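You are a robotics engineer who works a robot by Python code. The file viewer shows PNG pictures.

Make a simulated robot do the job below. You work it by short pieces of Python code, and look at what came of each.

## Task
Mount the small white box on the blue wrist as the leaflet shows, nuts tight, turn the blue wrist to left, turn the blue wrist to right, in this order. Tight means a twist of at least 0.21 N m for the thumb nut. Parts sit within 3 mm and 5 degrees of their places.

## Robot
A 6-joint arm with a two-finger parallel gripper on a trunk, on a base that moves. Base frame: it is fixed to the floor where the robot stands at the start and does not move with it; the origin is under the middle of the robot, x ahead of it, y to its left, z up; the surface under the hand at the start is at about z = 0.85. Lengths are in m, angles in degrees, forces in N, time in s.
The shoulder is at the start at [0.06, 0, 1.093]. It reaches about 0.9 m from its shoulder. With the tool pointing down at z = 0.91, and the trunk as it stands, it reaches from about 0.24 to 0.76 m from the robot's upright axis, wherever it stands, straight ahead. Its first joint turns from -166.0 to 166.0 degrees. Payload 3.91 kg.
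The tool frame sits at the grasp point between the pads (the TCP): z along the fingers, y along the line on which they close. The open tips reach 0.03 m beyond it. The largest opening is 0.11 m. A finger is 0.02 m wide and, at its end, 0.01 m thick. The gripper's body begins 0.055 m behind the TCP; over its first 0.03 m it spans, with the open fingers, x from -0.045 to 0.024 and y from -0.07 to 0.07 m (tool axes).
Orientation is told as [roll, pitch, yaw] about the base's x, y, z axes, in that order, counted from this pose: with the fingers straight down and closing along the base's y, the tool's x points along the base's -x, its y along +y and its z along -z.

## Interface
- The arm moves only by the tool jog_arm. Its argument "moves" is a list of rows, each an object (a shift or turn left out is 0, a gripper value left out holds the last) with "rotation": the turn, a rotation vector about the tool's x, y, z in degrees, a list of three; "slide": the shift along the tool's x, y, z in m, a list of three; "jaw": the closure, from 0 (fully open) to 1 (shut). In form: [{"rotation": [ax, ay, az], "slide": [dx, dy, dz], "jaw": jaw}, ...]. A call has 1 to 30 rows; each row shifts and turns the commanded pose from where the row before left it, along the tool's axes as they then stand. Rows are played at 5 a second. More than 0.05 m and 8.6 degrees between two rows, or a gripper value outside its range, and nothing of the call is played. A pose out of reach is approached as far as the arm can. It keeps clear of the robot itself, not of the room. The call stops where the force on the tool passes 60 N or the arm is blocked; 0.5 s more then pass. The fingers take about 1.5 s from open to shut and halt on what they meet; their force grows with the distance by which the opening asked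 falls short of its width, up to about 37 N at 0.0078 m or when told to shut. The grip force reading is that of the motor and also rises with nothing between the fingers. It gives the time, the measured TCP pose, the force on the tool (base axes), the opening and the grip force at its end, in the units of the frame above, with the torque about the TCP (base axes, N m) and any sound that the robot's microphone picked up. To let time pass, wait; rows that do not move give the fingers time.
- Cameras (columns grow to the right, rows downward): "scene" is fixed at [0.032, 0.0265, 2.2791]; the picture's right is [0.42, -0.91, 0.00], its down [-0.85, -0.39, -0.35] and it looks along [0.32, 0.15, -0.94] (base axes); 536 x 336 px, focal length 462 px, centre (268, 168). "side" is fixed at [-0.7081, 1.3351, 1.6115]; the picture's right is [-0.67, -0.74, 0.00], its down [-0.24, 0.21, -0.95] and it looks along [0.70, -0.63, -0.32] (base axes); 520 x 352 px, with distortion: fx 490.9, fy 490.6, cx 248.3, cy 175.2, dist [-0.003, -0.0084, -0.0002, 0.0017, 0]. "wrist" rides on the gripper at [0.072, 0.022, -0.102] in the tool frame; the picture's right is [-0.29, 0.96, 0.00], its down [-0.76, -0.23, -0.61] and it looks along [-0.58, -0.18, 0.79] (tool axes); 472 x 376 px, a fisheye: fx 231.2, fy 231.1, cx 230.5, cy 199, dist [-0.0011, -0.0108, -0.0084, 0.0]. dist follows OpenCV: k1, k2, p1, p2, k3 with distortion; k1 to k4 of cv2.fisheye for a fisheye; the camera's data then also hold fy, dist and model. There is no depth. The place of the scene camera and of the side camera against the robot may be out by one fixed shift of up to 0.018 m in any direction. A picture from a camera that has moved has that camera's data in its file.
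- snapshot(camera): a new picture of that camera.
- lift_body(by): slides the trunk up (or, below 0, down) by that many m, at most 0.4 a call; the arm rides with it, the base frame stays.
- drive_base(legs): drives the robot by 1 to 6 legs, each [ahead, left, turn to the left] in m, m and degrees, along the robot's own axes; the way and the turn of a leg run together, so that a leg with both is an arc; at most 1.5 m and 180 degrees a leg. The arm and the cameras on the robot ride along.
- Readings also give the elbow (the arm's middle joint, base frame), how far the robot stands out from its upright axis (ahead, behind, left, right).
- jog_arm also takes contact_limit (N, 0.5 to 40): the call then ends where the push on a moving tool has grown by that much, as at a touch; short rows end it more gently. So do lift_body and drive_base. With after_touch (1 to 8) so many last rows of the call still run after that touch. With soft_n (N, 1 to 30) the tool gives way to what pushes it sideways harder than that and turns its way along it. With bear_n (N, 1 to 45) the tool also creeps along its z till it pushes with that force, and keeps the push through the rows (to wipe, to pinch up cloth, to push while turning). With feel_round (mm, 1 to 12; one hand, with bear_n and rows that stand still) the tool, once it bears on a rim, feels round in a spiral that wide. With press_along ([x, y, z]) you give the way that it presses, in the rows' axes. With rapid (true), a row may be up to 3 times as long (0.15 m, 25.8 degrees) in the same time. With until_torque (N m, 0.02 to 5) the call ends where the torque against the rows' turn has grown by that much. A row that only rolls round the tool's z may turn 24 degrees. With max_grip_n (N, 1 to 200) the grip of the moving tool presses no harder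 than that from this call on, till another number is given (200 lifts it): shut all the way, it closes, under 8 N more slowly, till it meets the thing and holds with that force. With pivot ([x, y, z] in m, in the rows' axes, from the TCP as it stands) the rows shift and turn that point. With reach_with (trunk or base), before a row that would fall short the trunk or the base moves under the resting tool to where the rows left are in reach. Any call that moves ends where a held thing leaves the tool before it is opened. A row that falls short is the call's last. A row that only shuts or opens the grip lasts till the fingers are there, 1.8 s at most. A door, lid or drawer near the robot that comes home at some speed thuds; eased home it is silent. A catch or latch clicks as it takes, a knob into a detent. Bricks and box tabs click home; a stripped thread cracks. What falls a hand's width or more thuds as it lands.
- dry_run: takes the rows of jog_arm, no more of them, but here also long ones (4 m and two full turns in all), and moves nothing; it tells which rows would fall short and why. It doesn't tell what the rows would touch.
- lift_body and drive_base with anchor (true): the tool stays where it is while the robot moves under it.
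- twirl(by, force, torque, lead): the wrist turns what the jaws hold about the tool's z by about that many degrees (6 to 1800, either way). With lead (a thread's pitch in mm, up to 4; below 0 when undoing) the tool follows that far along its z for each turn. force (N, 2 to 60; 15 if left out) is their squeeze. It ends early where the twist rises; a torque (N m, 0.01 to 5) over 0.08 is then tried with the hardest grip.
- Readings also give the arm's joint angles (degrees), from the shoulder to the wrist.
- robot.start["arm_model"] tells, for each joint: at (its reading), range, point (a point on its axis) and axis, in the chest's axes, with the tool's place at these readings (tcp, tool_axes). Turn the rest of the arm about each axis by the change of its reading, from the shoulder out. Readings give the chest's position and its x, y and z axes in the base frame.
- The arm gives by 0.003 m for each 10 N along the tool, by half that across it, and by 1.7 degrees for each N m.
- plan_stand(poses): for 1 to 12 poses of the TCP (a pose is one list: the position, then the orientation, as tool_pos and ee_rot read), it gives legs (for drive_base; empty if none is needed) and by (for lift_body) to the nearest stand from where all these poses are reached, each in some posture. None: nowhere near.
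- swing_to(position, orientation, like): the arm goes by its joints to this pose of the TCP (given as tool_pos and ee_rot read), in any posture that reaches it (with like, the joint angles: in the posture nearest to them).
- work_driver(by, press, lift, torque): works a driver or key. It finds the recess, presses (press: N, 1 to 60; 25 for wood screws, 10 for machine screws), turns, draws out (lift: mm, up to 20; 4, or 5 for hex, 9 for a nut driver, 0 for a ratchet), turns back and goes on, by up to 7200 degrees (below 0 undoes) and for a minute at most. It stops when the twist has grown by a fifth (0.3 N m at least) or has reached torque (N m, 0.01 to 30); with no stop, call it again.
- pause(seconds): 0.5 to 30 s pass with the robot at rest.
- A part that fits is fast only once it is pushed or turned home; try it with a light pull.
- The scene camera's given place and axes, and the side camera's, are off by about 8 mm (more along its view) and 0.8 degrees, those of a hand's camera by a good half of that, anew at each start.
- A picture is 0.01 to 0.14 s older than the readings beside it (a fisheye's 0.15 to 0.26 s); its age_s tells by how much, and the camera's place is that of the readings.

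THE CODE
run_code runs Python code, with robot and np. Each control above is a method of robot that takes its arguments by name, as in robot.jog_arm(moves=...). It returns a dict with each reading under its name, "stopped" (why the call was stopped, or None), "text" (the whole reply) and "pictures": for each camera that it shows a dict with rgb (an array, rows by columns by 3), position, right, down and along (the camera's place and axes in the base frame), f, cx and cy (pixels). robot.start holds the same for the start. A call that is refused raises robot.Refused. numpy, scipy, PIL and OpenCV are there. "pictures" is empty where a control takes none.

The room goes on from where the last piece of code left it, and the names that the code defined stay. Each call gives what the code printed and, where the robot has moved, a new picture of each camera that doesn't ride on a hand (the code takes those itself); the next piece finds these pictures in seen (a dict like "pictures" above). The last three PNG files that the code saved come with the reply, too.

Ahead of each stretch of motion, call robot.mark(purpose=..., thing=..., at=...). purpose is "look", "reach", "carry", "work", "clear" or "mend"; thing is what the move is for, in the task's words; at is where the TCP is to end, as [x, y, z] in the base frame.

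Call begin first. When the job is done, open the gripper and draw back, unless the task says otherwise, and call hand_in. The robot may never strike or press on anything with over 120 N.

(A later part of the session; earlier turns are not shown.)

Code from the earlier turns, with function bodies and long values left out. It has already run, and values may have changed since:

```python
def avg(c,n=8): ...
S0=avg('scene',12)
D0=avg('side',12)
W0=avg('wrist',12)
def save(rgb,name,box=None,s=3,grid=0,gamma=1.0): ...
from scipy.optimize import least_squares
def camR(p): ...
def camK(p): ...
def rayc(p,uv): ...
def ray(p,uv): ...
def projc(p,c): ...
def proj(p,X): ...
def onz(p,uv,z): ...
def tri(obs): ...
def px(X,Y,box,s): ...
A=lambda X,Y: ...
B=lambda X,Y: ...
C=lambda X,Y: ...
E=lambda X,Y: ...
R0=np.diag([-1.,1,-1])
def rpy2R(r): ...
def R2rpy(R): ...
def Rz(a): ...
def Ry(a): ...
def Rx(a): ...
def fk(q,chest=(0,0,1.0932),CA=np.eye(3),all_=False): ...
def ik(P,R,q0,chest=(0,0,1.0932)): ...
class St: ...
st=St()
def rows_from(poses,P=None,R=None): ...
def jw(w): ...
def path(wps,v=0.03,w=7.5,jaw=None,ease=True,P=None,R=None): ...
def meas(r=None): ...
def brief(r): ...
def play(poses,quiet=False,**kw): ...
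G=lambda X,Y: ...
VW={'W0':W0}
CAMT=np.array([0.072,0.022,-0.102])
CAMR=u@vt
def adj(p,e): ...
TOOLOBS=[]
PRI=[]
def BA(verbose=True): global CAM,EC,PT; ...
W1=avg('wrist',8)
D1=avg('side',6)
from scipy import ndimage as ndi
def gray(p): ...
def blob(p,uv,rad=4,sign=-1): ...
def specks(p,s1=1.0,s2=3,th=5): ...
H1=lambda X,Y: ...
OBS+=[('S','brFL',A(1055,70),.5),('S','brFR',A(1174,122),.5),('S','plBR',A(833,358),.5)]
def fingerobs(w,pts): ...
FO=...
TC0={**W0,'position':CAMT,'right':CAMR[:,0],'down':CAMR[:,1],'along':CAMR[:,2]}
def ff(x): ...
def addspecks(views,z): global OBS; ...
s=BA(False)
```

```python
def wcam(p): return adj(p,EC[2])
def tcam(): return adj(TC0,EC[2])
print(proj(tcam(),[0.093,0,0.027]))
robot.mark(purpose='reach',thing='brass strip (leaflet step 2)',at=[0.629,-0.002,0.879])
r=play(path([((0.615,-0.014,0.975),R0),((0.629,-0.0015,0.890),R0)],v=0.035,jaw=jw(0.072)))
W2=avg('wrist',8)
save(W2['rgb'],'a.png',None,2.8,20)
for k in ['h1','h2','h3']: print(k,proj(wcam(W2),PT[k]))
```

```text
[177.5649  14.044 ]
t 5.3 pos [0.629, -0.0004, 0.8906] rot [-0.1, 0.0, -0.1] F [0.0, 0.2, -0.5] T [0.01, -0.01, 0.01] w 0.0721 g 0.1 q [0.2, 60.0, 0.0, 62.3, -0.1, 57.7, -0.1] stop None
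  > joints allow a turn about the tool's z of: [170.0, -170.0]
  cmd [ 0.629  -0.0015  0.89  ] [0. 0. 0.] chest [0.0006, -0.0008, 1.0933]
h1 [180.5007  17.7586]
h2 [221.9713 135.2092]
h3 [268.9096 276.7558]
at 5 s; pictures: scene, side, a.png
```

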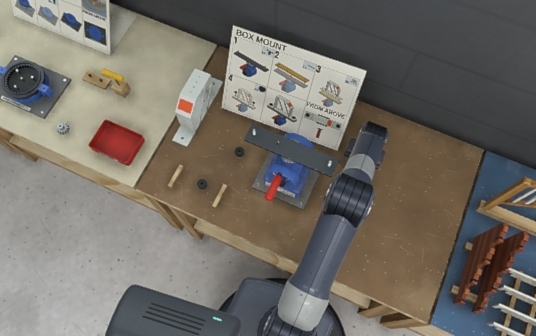

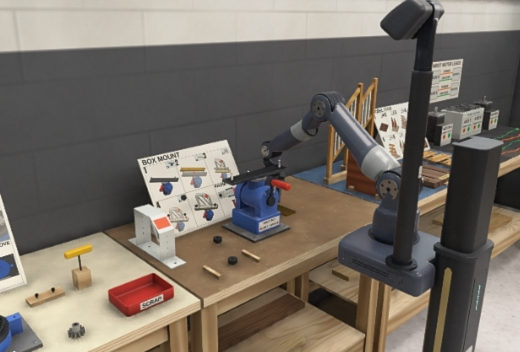

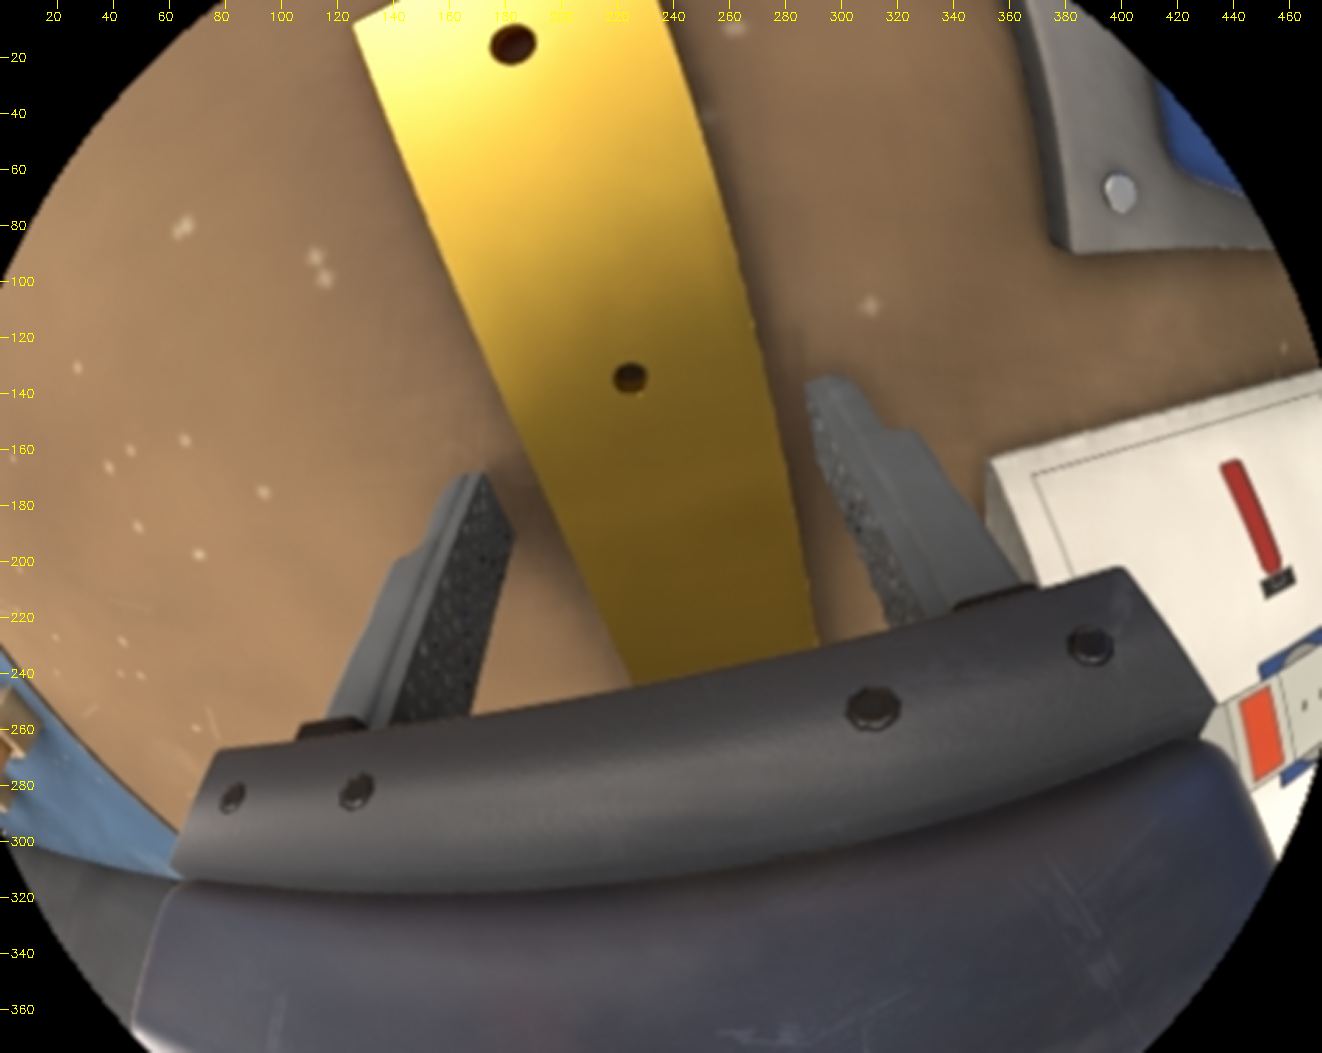

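```python
VW['W2']=W2
print(W2['position']-R0@CAMT)
OBS+=[('W2','h1',blob(W2,(183,15.5),11),.4),('W2','h2',blob(W2,(224.5,134.5),8),.8),('W2','brNR',px(352,24,(0,0),2.8),.7)]
s=BA(False); addspecks(['S','W0','W1','W2'],0.848); s=BA(False)
def show(keys=None):
    print(EC,'table',np.mean([PT[k][2] for k in PT if k.startswith('sp')]))
    for k in (keys or PT):
        if not k.startswith('sp'): print(k,PT[k],' '.join('%s:%.1f'%(v,np.linalg.norm(proj(CAM[v],PT[k])-uv)) for v,kk,uv,sg in OBS if kk==k))
show(['h1','h2','h3','brNR','brNL','studRtop','studRbase'])
print(s.x[18:36])
h=0.890-PT['h1'][2]
for uv in [blob(W2,(183,15.5),11),(224.6,134.6),(174.8,16),(191,15),(218.7,134.6),(230.6,134.6),(225.5,244),(292,230)]: print(onz(tcam(),uv,h))
save(W2['rgb'],'a.png',(160,0,260,150),8,10)
```

```text
[ 0.6292 -0.0005  0.8907]
24 specks
[[-0.0016  0.0014  0.0125 -0.0084 -0.0094  0.0015]
 [-0.0008  0.0078  0.0144  0.0062  0.0029 -0.0074]
 [-0.0021  0.0006  0.0105  0.0026  0.0089 -0.0037]] table 0.8459071525535081
h1 [ 0.5352 -0.0005  0.8528] S:0.1 W0:0.1 W1:0.1 W2:0.1
h2 [ 0.6109 -0.0004  0.8529] S:0.1 W0:0.2 W1:0.1 W2:0.1
h3 [0.7673 0.0004 0.8528] S:0.3 W0:0.2 W1:0.1
brNR [ 0.5148 -0.0292  0.8529] S:0.2 D:0.1 W0:0.2 W1:0.4 W2:0.2
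brNL [0.5143 0.0282 0.8524] S:0.2 D:0.5 W0:0.5 W1:0.5
studRtop [0.5119 0.078  1.0884] S:0.5 D:0.3 W1:0.1
studRbase [0.5105 0.0772 1.0617] S:0.4 D:0.2 W1:0.2
[-0.0002  0.0001 -0.0001 -0.0003 -0.0005  0.      0.0005 -0.0002  0.
  0.0005  0.0015  0.0004 -0.0003  0.0001  0.0001 -0.     -0.0005 -0.0001]
[0.0934 0.0006 0.0372]
[0.0178 0.0007 0.0372]
[ 0.0948 -0.0035  0.0372]
[0.0919 0.0047 0.0372]
[ 0.0188 -0.0027  0.0372]
[0.0168 0.0042 0.0372]
[-0.0749 -0.0273  0.0372]
[-0.0752  0.0298  0.0372]
at 5 s; pictures: a.png
```

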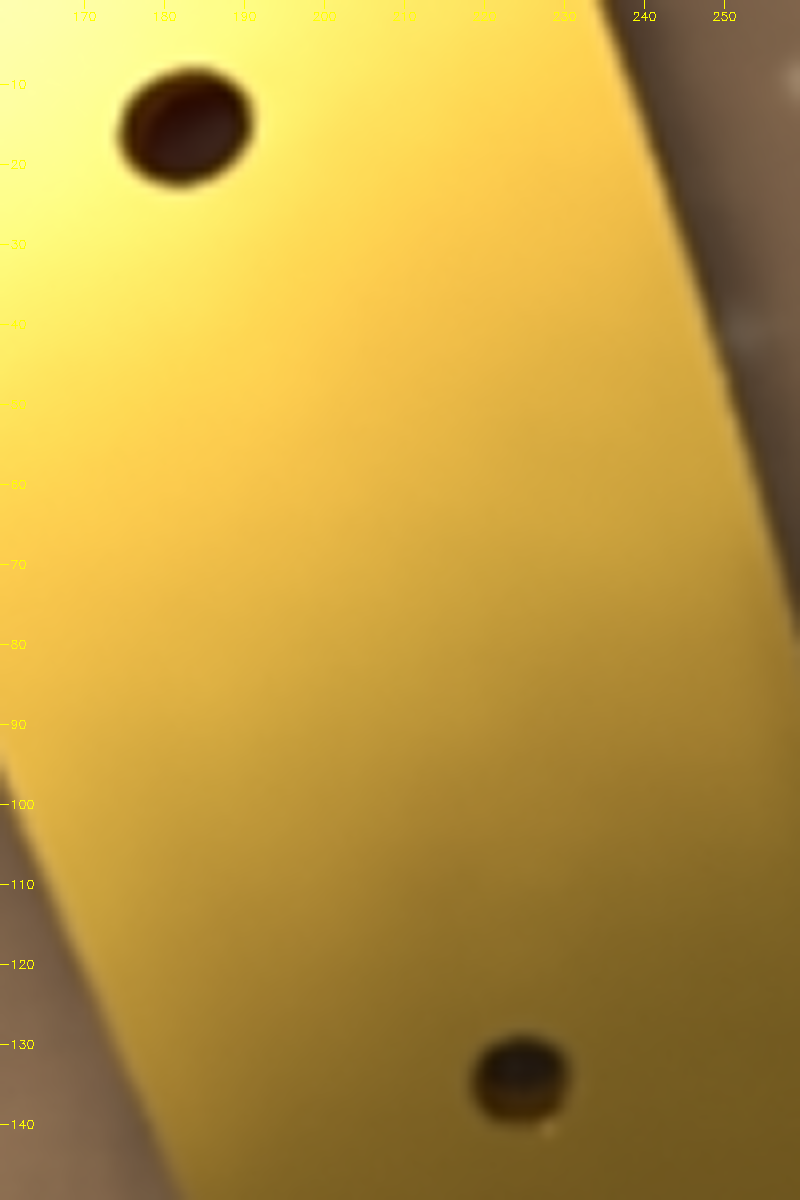

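```python
r=play([((0.629,-0.001,z),R0) for z in (0.885,0.881,0.8785,0.877)],contact_limit=4)
if not r['stopped']:
    r=play([(st.P,R0,1.0)])
W3=avg('wrist',8); save(W3['rgb'],'a.png',None,2.8,20)
```

```text
t 6.7 pos [0.6295, -0.0017, 0.8794] rot [0.0, 0.0, -0.1] F [-0.1, 0.2, -0.2] T [0.02, 0.01, 0.03] w 0.0721 g 0.1 q [0.2, 61.0, 0.0, 62.2, 0.0, 56.8, -0.2] stop stopped in row 4: the force on the tool changed by as much as was asked; the commanded pose now lies on the row's line, as far along as the tool got
  > joints allow a turn about the tool's z of: [170.0, -170.0]
  > stopped in row 4: the force on the tool changed by as much as was asked; the commanded pose now lies on the row's line, as far along as the tool got
  cmd [ 0.6295 -0.0017  0.8794] [ 0.   0.  -0.1] chest [0.0006, -0.0008, 1.0933]
at 7 s; pictures: scene, side, a.png
```

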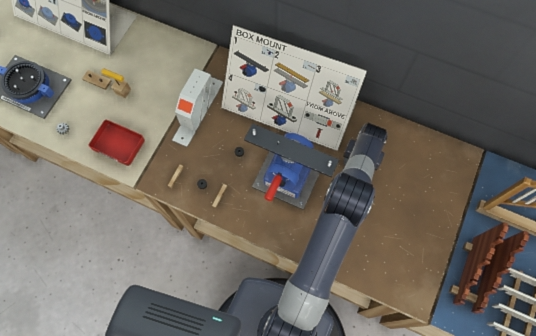

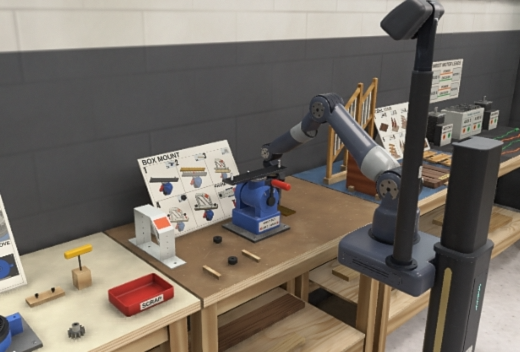

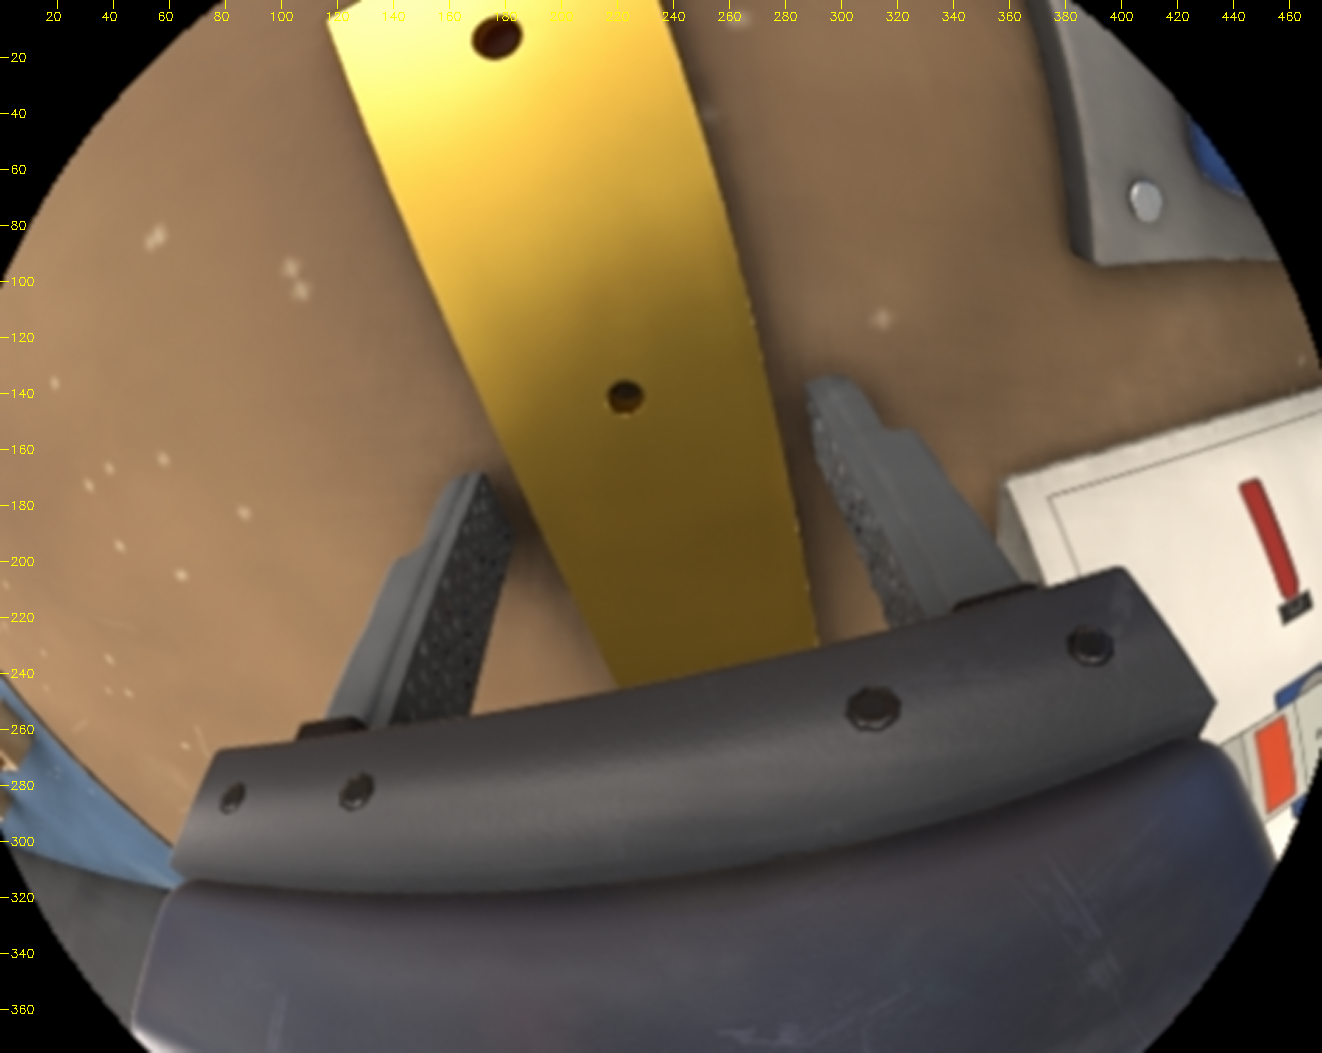

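```python
print(W3['position']-R0@CAMT)
st.P=np.array([0.629,-0.001,0.8797]); st.R=R0.copy()
r=play([(st.P,R0,1.0)])
W4=avg('wrist',6)
if 0.05<r['width']<0.062:
    robot.mark(purpose='carry',thing='brass strip (leaflet step 2)',at=[0.511,0.215,1.092])
    r=play(path([((0.629,-0.008,0.925),R0)],v=0.025))
W5=avg('wrist',6); save(W5['rgb'],'a.png',None,2.8,20)
for W in (W3,W4,W5): print(blob(W,(177,13),11),blob(W,(223,141),8))
```

```text
[ 0.6288 -0.0004  0.8811]
t 7.7 pos [0.6297, -0.0004, 0.8792] rot [0.0, 0.2, 0.0] F [-0.5, -0.2, -0.1] T [0.06, -0.04, -0.01] w 0.0556 g 36.5 q [0.1, 61.0, 0.0, 62.2, 0.0, 56.9, -0.1] stop None
  > mean force: [-0.13, 0.15, 0.0]
  > joints allow a turn about the tool's z of: [170.0, -170.0]
  cmd [ 0.629  -0.001   0.8797] [0. 0. 0.] chest [0.0006, -0.0008, 1.0933]
t 9.2 pos [0.6294, -0.0084, 0.9253] rot [0.1, 0.1, 0.0] F [0.2, -0.6, -4.1] T [-0.03, 0.03, -0.02] w 0.0556 g 36.8 q [0.9, 56.6, 0.0, 62.0, 0.1, 61.5, -1.0] stop None
  > joints allow a turn about the tool's z of: [170.0, -170.0]
  cmd [ 0.629 -0.008  0.925] [0. 0. 0.] chest [0.0017, 0.0007, 1.0923]
[177.1383  12.9519] [222.7988 141.0582]
[176.46    13.9749] [221.9464 141.9153]
[176.0255  13.7613] [221.5113 143.2186]
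at 9 s; pictures: scene, side, a.png
```

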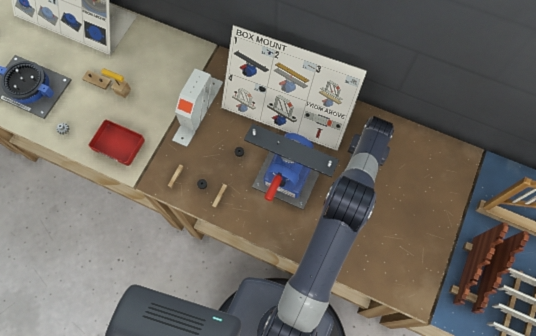

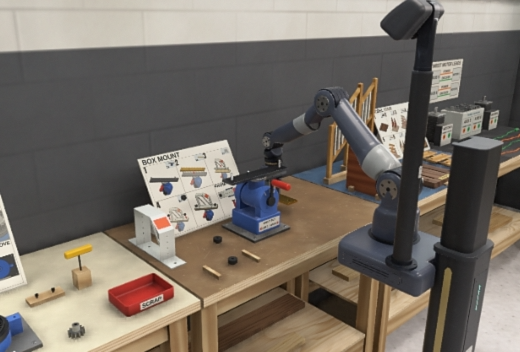

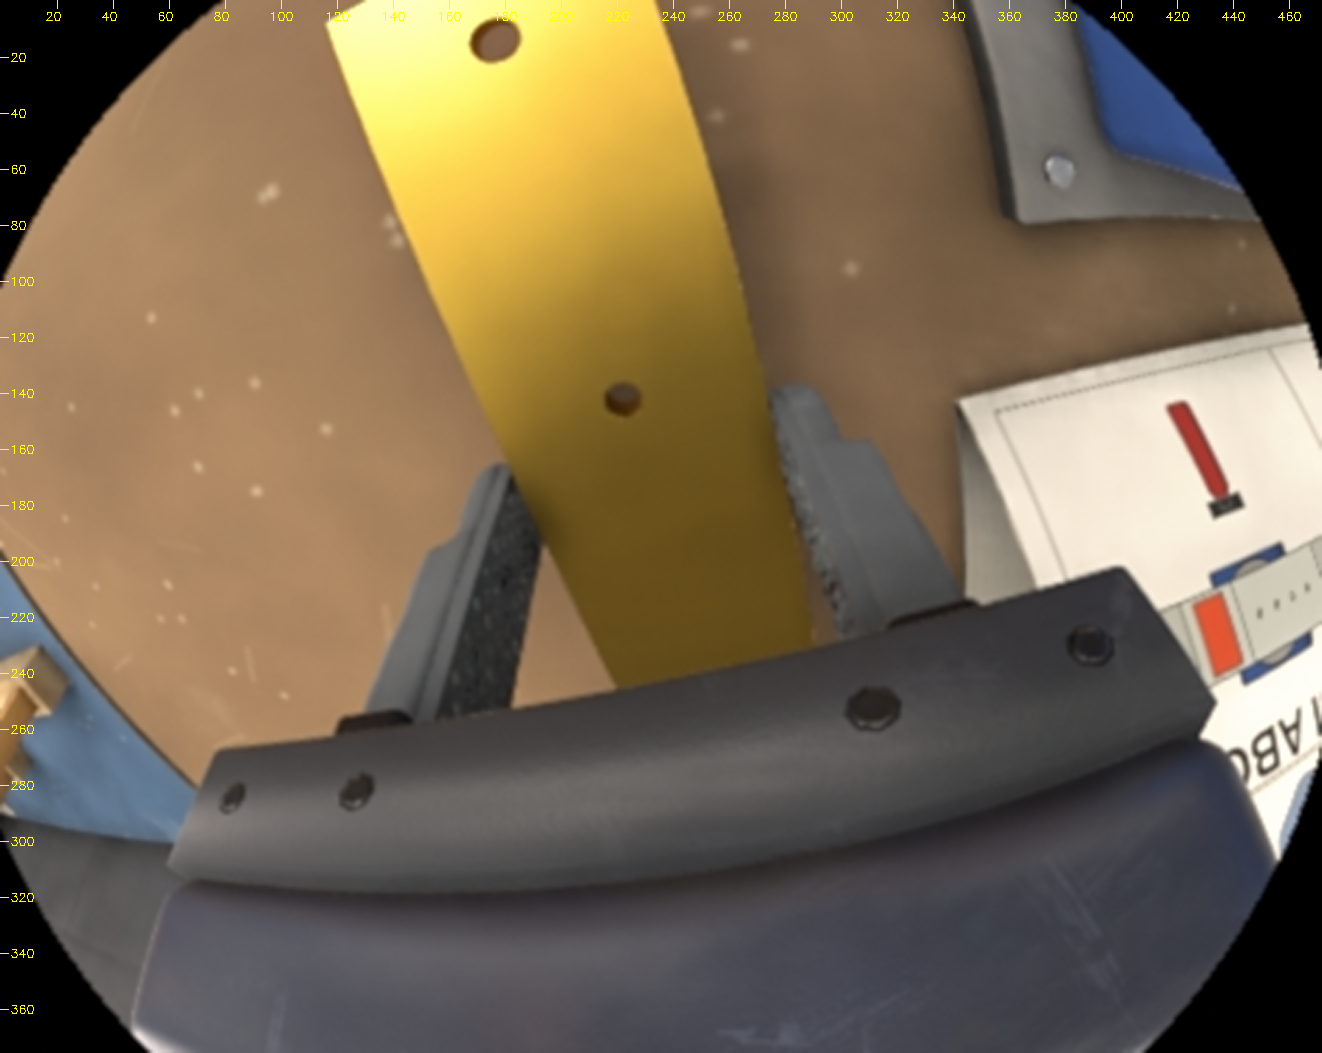

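```python
def Rt(yaw,tilt): # tool leaning toward its -x, fingers pointing toward its +x side
    return Rz(yaw)@R0@Ry(tilt)
print(Rt(90,35)[:,2],R2rpy(Rt(90,35)))
for by in (0.20,0.23):
    ch=np.array([0,by,1.0932]); print('base',by)
    q,e=ik(np.array([0.585,0.568,1.0]),R0,[-30,60,0,50,0,60,30],ch); print('box',np.round(q),round(e,4))
    q,e=ik(np.array([0.585,0.568,1.05]),R0,q,ch); print('box',np.round(q),round(e,4))
    for name,N,y0 in (('L',np.array([0.511,0.308,1.07]),90),('R',np.array([0.511,0.077,1.07]),-90)):
        for tilt in (30,40):
            q=[0,30,0,70,0,70,-y0+80]
            for a in (-90,-60,0,60,90):
                R=Rt(y0+a,tilt); q[6]=-(y0+a)
                q,e=ik(N-R[:,2]*0.028,R,q,ch); print(name,tilt,a,np.round(q),round(e,4))
```

```text
[-0.     -0.5736 -0.8192] [ 0. 35. 90.]
base 0.2
box [-35.  64.   0.  34.  -0.  82.  35.] 0.0
box [-35.  62.   0.  30.  -0.  89.  35.] 0.0
L 30 -90 [-11.  48.   0.  51.   6. 110.  11.] 0.0
L 30 -60 [-17.  48.   0.  52.  -7. 109. -14.] 0.0
L 30 0 [-26.  37.   0.  71. -27.  87. -59.] 0.0
L 30 60 [ -25.   20.    0.   95.  -32.   51. -107.] 0.0
L 30 90 [ -18.   15.    0.  102.  -16.   35. -151.] 0.0
L 40 -90 [-10.  55.   0.  43.   8. 121.  12.] 0.0
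L 40 -60 [-18.  55.   0.  43.  -9. 121. -14.] 0.0
L 40 0 [-30.  40.   0.  69. -34.  92. -55.] 0.0
L 40 60 [-30.  20.   0. 101. -48.  48. -90.] 0.0
L 40 90 [ -20.   13.    0.  109.  -34.   23. -132.] 0.0
R 30 -90 [ 20.  16.   0. 101.  17.  36. 148.] 0.0
R 30 -60 [ 27.  21.   0.  94.  32.  52. 105.] 0.0
R 30 0 [28. 38.  0. 70. 26. 88. 58.] 0.0
R 30 60 [ 18.  49.   0.  50.   6. 110.  12.] 0.0
R 30 90 [ 12.  49.   0.  51.  -6. 110. -13.] 0.0
R 40 -90 [ 22.  14.   0. 109.  36.  24. 129.] 0.0
R 40 -60 [32. 21.  0. 99. 48. 49. 89.] 0.0
R 40 0 [31. 42.  0. 67. 33. 94. 54.] 0.0
R 40 60 [ 19.  56.   0.  42.   8. 122.  13.] 0.0
R 40 90 [ 12.  56.   0.  42.  -9. 122. -13.] 0.0
base 0.23
box [-33.  60.   0.  41.  -0.  79.  33.] 0.0
box [-33.  58.   0.  37.  -0.  85.  33.] 0.0
L 30 -90 [ -8.  47.   0.  53.   4. 109.   8.] 0.0
L 30 -60 [-14.  47.   0.  54.  -8. 108. -17.] 0.0
L 30 0 [-23.  35.   0.  74. -27.  85. -61.] 0.0
L 30 60 [ -21.   19.    0.   98.  -31.   48. -111.] 0.0
L 30 90 [ -13.   14.    0.  103.  -12.   34. -159.] 0.0
L 40 -90 [ -7.  54.   0.  44.   6. 121.   9.] 0.0
L 40 -60 [-15.  53.   0.  46. -11. 119. -17.] 0.0
L 40 0 [-27.  38.   0.  73. -35.  90. -56.] 0.0
L 40 60 [-26.  18.   0. 103. -49.  45. -93.] 0.0
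L 40 90 [ -15.   12.    0.  111.  -28.   20. -142.] 0.0
R 30 -90 [ 24.  18.   0.  99.  20.  37. 142.] 0.0
R 30 -60 [ 31.  23.   0.  91.  33.  54. 102.] 0.0
R 30 0 [31. 40.  0. 66. 25. 91. 56.] 0.0
R 30 60 [ 21.  51.   0.  47.   5. 112.  10.] 0.0
R 30 90 [ 15.  50.   0.  48.  -8. 111. -16.] 0.0
R 40 -90 [ 27.  16.   0. 106.  40.  27. 122.] 0.0
R 40 -60 [35. 23.  0. 96. 47. 52. 87.] 0.0
R 40 0 [34. 44.  0. 63. 33. 97. 53.] 0.0
R 40 60 [ 21.  58.   0.  38.   7. 124.  10.] 0.0
R 40 90 [ 14.  57.   0.  39. -11. 122. -17.] 0.0
at 9 s; pictures: none, as the robot has not moved
```

```python
Rb=Rz(-90)@R0
ps=path([((0.625,-0.02,1.0),R0),((0.59,-0.02,1.135),R0),((0.52,-0.01,1.16),Rz(-40)@R0),((0.445,0.005,1.15),Rb)],v=0.03,w=6.5)
print(len(ps))
r=play(ps)
W6=avg('wrist',4); print(blob(W6,(177,13),11))
if not r['stopped']:
    r=robot.drive_base(legs=[[0,0.21,0]]); st.last=r; print(r['text'])
W7=avg('wrist',8); save(W7['rgb'],'a.png',None,2.8,20); print(W7['position'])
```

```text
24
t 14.4 pos [0.4456, 0.0047, 1.1492] rot [0.0, 0.0, -90.0] F [0.1, -0.6, -4.0] T [0.07, 0.01, 0.01] w 0.0556 g 36.5 q [-0.7, 14.4, 0.0, 87.2, 0.0, 78.4, 90.7] stop None
  > joints allow a turn about the tool's z of: [80.0, -260.0]
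  cmd [0.445 0.005 1.15 ] [  0.   0. -90.] chest [0.0008, 0.0007, 1.0928]
[175.7215  13.6449]
t: 16.2
tool_pos: [0.444, 0.2136, 1.1524]
ee_rot: [0.0, 0.0, -89.9]
contact_force: [0.0, 0.0, -3.0]
ft_torque: [0.06, 0.02, 0.0]
width: 0.0556
grip_force: 36.7
joint angles: [-0.7, 14.3, 0.0, 87.1, 0.0, 78.5, 90.6]
elbow: [0.1213, 0.2083, 1.4539]
trunk travel left (down, up): [-0.533, 0.057]
robot x, y, heading: [0.0003, 0.2024, 0.0]
stands out: [0.501, 0.296, 0.296, 0.296]
chest position: [0.001, 0.2101, 1.0928]
chest axes: [[1.0, 0.0, -0.0006], [0.0, 1.0, -0.0006], [0.0006, 0.0006, 1.0]]
[0.4665 0.2856 1.2546]
at 16 s; pictures: scene, side, a.png
```

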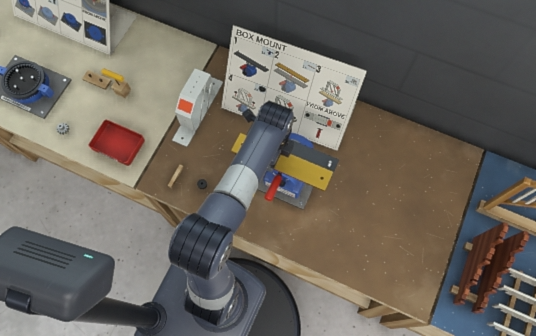

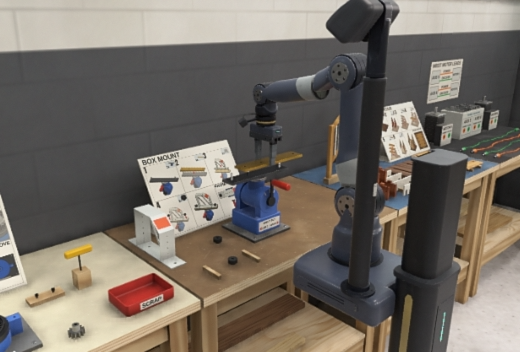

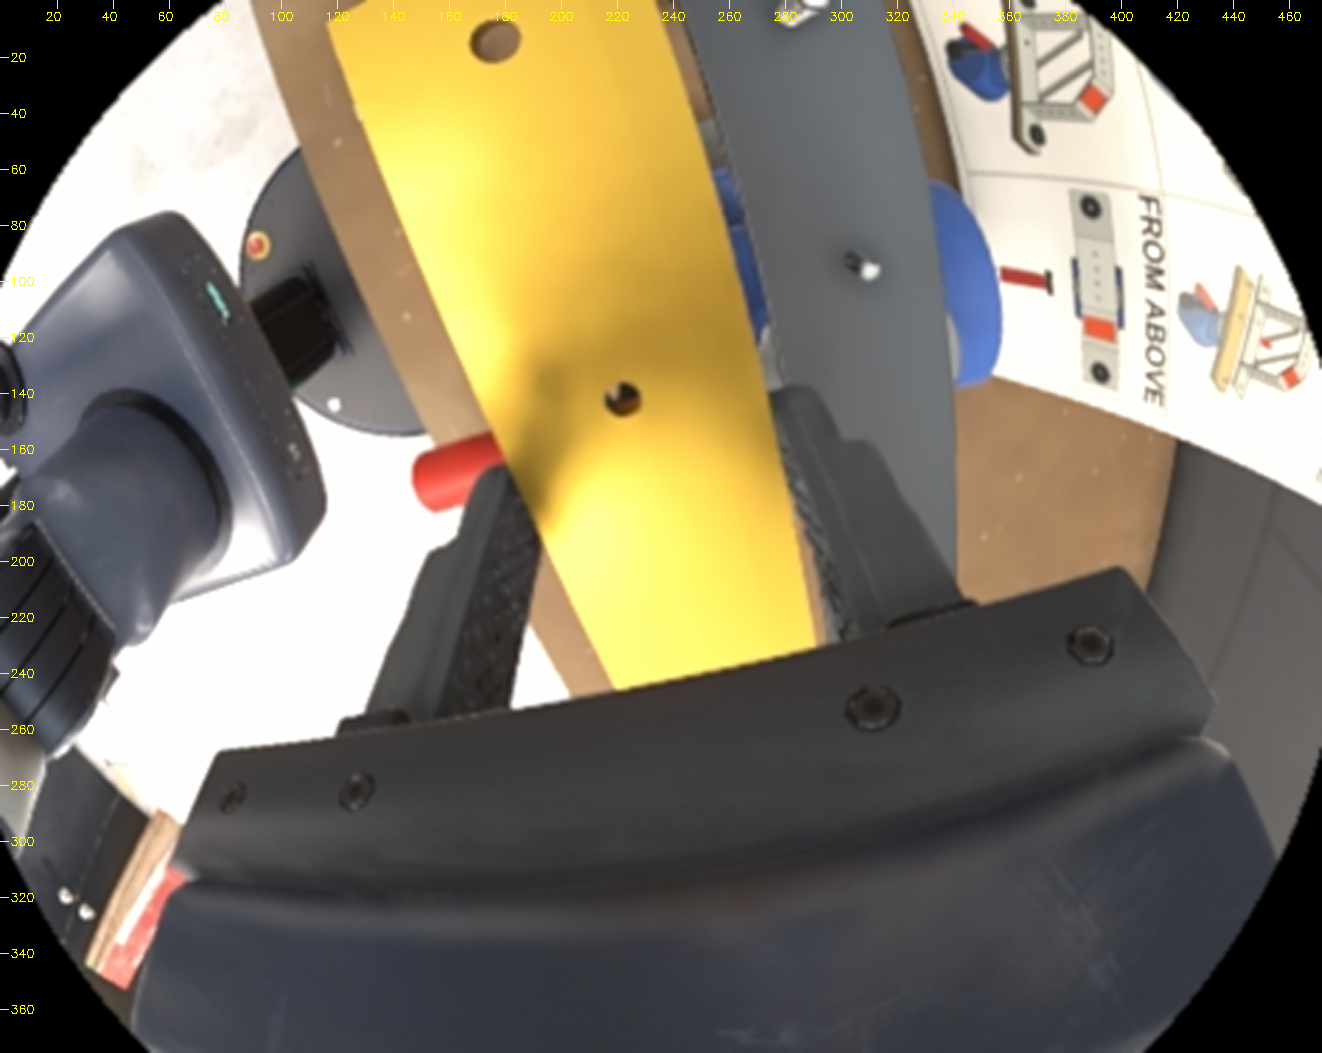

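```python
def edge_fit(p,cam,A_,B_,n=40,half=0.003,chan=None,verbose=True):
    """search an edge near the 3D segment A_-B_ (horizontal), across it; returns points"""
    A_=np.array(A_,float);B_=np.array(B_,float); d=(B_-A_)/np.linalg.norm(B_-A_); nrm=np.cross([0,0,1],d); nrm/=np.linalg.norm(nrm)
    rgb=np.asarray(p['rgb'],float); ts=np.linspace(-half,half,61); out=[]
    for u in np.linspace(0,1,n):
        c=A_+(B_-A_)*u; uv=proj(cam,c+ts[:,None]*nrm)
        if uv.min()<1 or uv[:,0].max()>rgb.shape[1]-2 or uv[:,1].max()>rgb.shape[0]-2: continue
        v=np.stack([ndi.map_coordinates(rgb[...,k],[uv[:,1],uv[:,0]],order=1) for k in range(3)],1)
        g=np.linalg.norm(ndi.gaussian_filter1d(v,3,axis=0,order=1),axis=1); i=g.argmax()
        w=np.clip(g-0.5*g[i],0,None); lab,_=ndi.label(w>0); w=w*(lab==lab[i])
        out.append(c+nrm*(w@ts/w.sum()))
    return np.array(out)
def linefit(pts,ax=0):
    x=pts[:,ax];y=pts[:,1-ax]
    s=least_squares(lambda c:(c[0]+c[1]*(x-x.mean())-y)/0.0002,[np.median(y),0],loss='cauchy')
    return 'at %.4f: %.4f slope %.2f deg, mad %.2f mm'%(x.mean(),s.x[0],np.degrees(s.x[1]),np.median(abs(s.fun))*.2)
tc=tcam()
print('strip',linefit(edge_fit(W7,tc,(0.09,0.029,0.0265),(-0.06,0.029,0.0265))),linefit(edge_fit(W7,tc,(0.10,-0.029,0.0265),(-0.06,-0.029,0.0265))))
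h=1.1515-1.061
print('plate',linefit(edge_fit(W7,tc,(0.09,0.039,h),(0.0,0.039,h),half=0.004)),linefit(edge_fit(W7,tc,(0.085,0.096,h),(-0.1,0.096,h),half=0.005)))
for W,z in ((W2,0.0372),(W3,0.027),(W4,0.0265),(W5,0.0265)):
    print('strip',linefit(edge_fit(W,tc,(0.09,0.029,z),(-0.06,0.029,z))),linefit(edge_fit(W,tc,(0.10,-0.029,z),(-0.06,-0.029,z))))
for k in ['studLtop','studLbase','pintop']: print(k,proj(wcam(W7),PT[k]))
save(W7['rgb'],'a.png',(240,0,350,120),9,10)
S7=avg('scene',10); D7=avg('side',10)
save(S7['rgb'],'b.png',(220,115,350,205),9,10); save(D7['rgb'],'c.png',(215,130,315,200),12,10,0.8)
```

```text
strip at 0.0131: 0.0278 slope -0.22 deg, mad 0.07 mm at 0.0200: -0.0290 slope 0.04 deg, mad 0.06 mm
plate at 0.0450: 0.0380 slope -1.03 deg, mad 0.26 mm at -0.0075: 0.0947 slope -0.30 deg, mad 0.17 mm
strip at 0.0150: 0.0291 slope -0.24 deg, mad 0.04 mm at 0.0200: -0.0276 slope -0.19 deg, mad 0.05 mm
strip at 0.0131: 0.0284 slope -0.25 deg, mad 0.06 mm at 0.0200: -0.0285 slope -0.20 deg, mad 0.04 mm
strip at 0.0131: 0.0278 slope -0.20 deg, mad 0.09 mm at 0.0200: -0.0288 slope -0.15 deg, mad 0.05 mm
strip at 0.0131: 0.0277 slope -0.14 deg, mad 0.14 mm at 0.0200: -0.0288 slope -0.16 deg, mad 0.04 mm
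studLtop [288.077   -3.2218]
studLbase [279.9687   3.9006]
pintop [308.356   94.2182]
at 16 s; pictures: a.png, b.png, c.png
```

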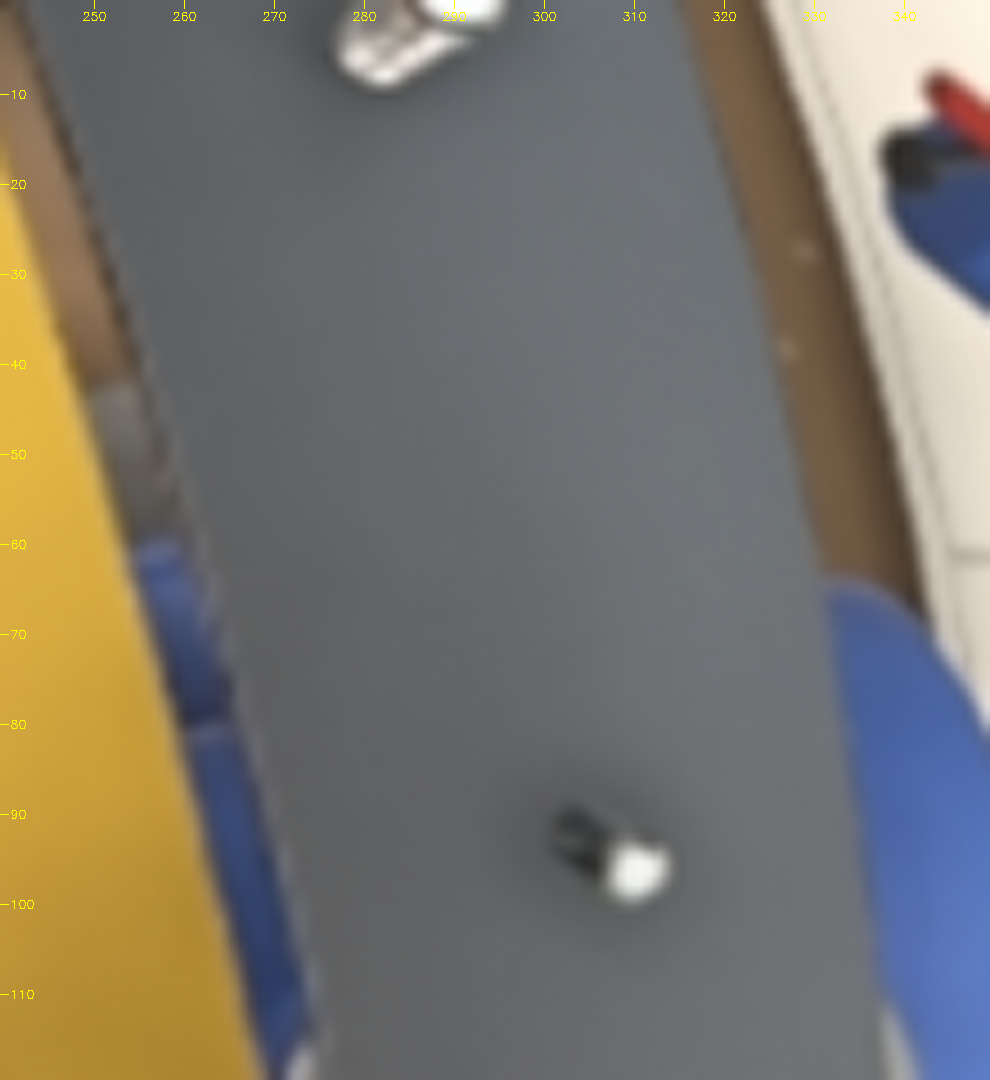

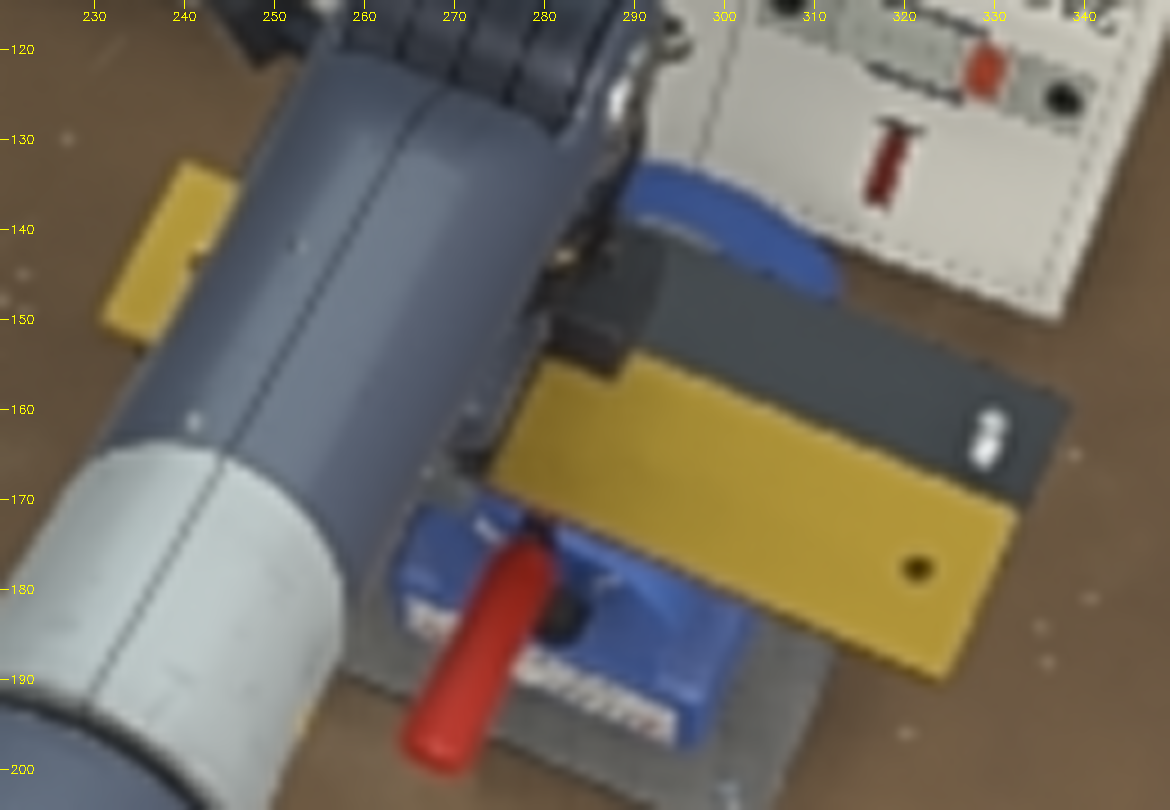

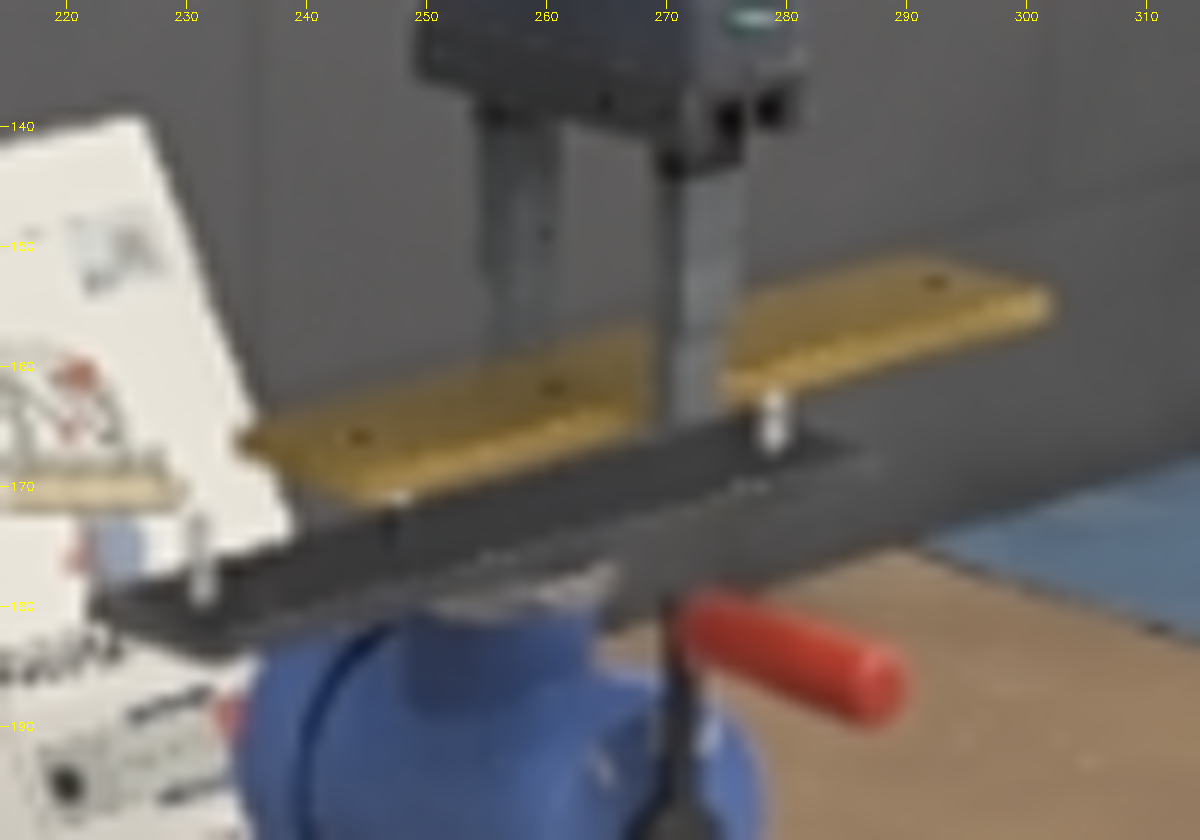

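```python
def circle_fit(p,cam,c,r0,half=0.0012,n=48,angs=None,fixr=False):
    c=np.array(c,float); rgb=np.asarray(p['rgb'],float)
    for it in range(3):
        pts=[]
        for a in (np.linspace(0,2*np.pi,n,endpoint=False) if angs is None else np.radians(angs)):
            d=np.array([np.cos(a),np.sin(a),0]); ts=r0+np.linspace(-half,half,41); uv=proj(cam,c+ts[:,None]*d)
            if uv.min()<0: continue
            v=np.stack([ndi.map_coordinates(rgb[...,k],[uv[:,1],uv[:,0]],order=1) for k in range(3)],1)
            g=np.linalg.norm(ndi.gaussian_filter1d(v,3,axis=0,order=1,mode='nearest'),axis=1); i=g.argmax()
            w=np.clip(g-0.6*g[i],0,None); lab,_=ndi.label(w>0); w=w*(lab==lab[i]); pts.append(c+d*(w@ts/w.sum()))
        pts=np.array(pts)
        s=least_squares(lambda x:(np.hypot(pts[:,0]-x[0],pts[:,1]-x[1])-(r0 if fixr else x[2]))/0.0002,[c[0],c[1],r0],loss='cauchy',x_scale=0.001)
        c[:2]=s.x[:2]
        if not fixr: r0=s.x[2]
    return c,r0,np.median(abs(s.fun))*.2
TOOLOBS[:]=[lambda tc: np.concatenate([((proj(tc,X+np.sign(X)*[-0.0005,0,-0.0035])-uv)/0.6).ravel() for X,uv in FO])]
PRI.append(lambda d:(np.mean([d[k][2] for k in d if k.startswith('sp')])-0.850)/0.0007)
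VW['W7']=W7
c1,r1,_=circle_fit(W7,tc,(0.0935,-0.0005,0.0265),0.0043); c2,r2,_=circle_fit(W7,tc,(0.018,-0.0005,0.0265),0.0036); print(c1,r1,c2,r2)
uvh1=proj(tc,c1); uvh2=proj(tc,c2)
K=lambda X,Y:px(X,Y,(240,0),9); L=lambda X,Y:px(X,Y,(220,115),9); M=lambda X,Y:px(X,Y,(215,130),12)
OBS+=[('W7','pintop',K(638,871),.3),('W7','studLbase',K(378,54),.6),('W7','h1c',uvh1,.3),('W7','h2c',uvh2,.3),('D','h1c',M(359,437),.3),('D','h2c',M(553,387),.3),('D','h3c',M(936,282),.3),('S','h3c',blob(S7,L(917,569),3),.2),
 ('W7','cNc',px(326,26,(0,0),2.8),.8),('S','cNc',L(97,320),.4)]
s=BA(False); show(['h1','h2','h3','studRtop','studRbase','studLtop','studLbase','pintop','h1c','h2c','h3c','plFR','plBR']); print(s.x[18:42].reshape(-1,6)); tc=tcam(); print(tc['position'])
```

```text
[ 0.0932 -0.0007  0.0265] 0.0045356043138140185 [ 0.0176 -0.0007  0.0265] 0.0036414326956765402
[[ 0.0032  0.002   0.0105 -0.0068 -0.012   0.0034]
 [ 0.004   0.0042  0.0119  0.007   0.0009 -0.0038]
 [-0.0021  0.0028  0.0076  0.0028  0.0084 -0.0023]] table 0.8499262992191815
h1 [ 0.5352 -0.0007  0.8571] S:0.1 W0:0.0 W1:0.0 W2:0.1
h2 [ 0.6107 -0.0006  0.8572] S:0.2 W0:0.2 W1:0.1 W2:0.1
h3 [ 0.7667 -0.0001  0.8571] S:0.3 W0:0.3 W1:0.1
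studRtop [0.5118 0.0767 1.0931] S:0.4 D:0.3 W1:0.1
studRbase [0.5104 0.0761 1.0665] S:0.4 D:0.2 W1:0.2
studLtop [0.5098 0.3067 1.0929] S:0.6 D:0.4 W0:0.3
studLbase [0.5099 0.3062 1.0668] S:0.4 D:0.5 W0:0.1 W7:0.1
pintop [0.5111 0.2321 1.0819] S:0.2 D:0.2 W0:0.7 W7:0.1
h1c [0.444  0.3066 1.1316] W7:0.0 D:0.0
h2c [0.444  0.2323 1.1317] W7:0.1 D:0.4
h3c [0.4439 0.0769 1.1331] D:0.1 S:0.0
plFR [0.4839 0.0576 1.0669] S:0.2 D:0.3 W1:0.0
plBR [0.5388 0.0577 1.0662] W1:0.1 S:0.2
[[-0.0001  0.0002  0.     -0.0003 -0.0003  0.0004]
 [ 0.0004 -0.0002  0.0001  0.0004  0.0013  0.0004]
 [-0.0006  0.0002 -0.     -0.0001 -0.0009 -0.0004]
 [-0.0002 -0.0002 -0.0001  0.0002 -0.0004 -0.0001]]
[ 0.0661  0.018  -0.0976]
at 16 s; pictures: none, as the robot has not moved
```

```python
st.P=np.array([0.444,0.2136,1.1524]); st.R=Rb.copy()
r=play(path([((0.495,0.2134,1.138),Rb),((0.5108,0.2133,1.127),Rb)],v=0.025))
W8=avg('wrist',8); S8=avg('scene',10); D8=avg('side',10); print(W8['position']-Rb@CAMT)
save(W8['rgb'],'a.png',(110,0,330,180),6,10)
save(S8['rgb'],'b.png',(220,105,350,195),9,10); save(D8['rgb'],'c.png',(205,130,305,200),12,10,0.8)
```

```text
t 17.8 pos [0.5127, 0.2141, 1.1251] rot [0.0, 0.0, -89.9] F [0.5, 0.1, -3.3] T [0.12, 0.02, -0.02] w 0.0556 g 37.0 q [-0.6, 25.6, 0.0, 77.2, 0.1, 77.2, 90.5] stop None
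  > joints allow a turn about the tool's z of: [80.0, -260.0]
  cmd [0.5108 0.2133 1.127 ] [  0.   0. -90.] chest [0.0013, 0.2099, 1.0928]
[0.5114 0.2131 1.126 ]
at 18 s; pictures: scene, side, a.png, b.png, c.png
```

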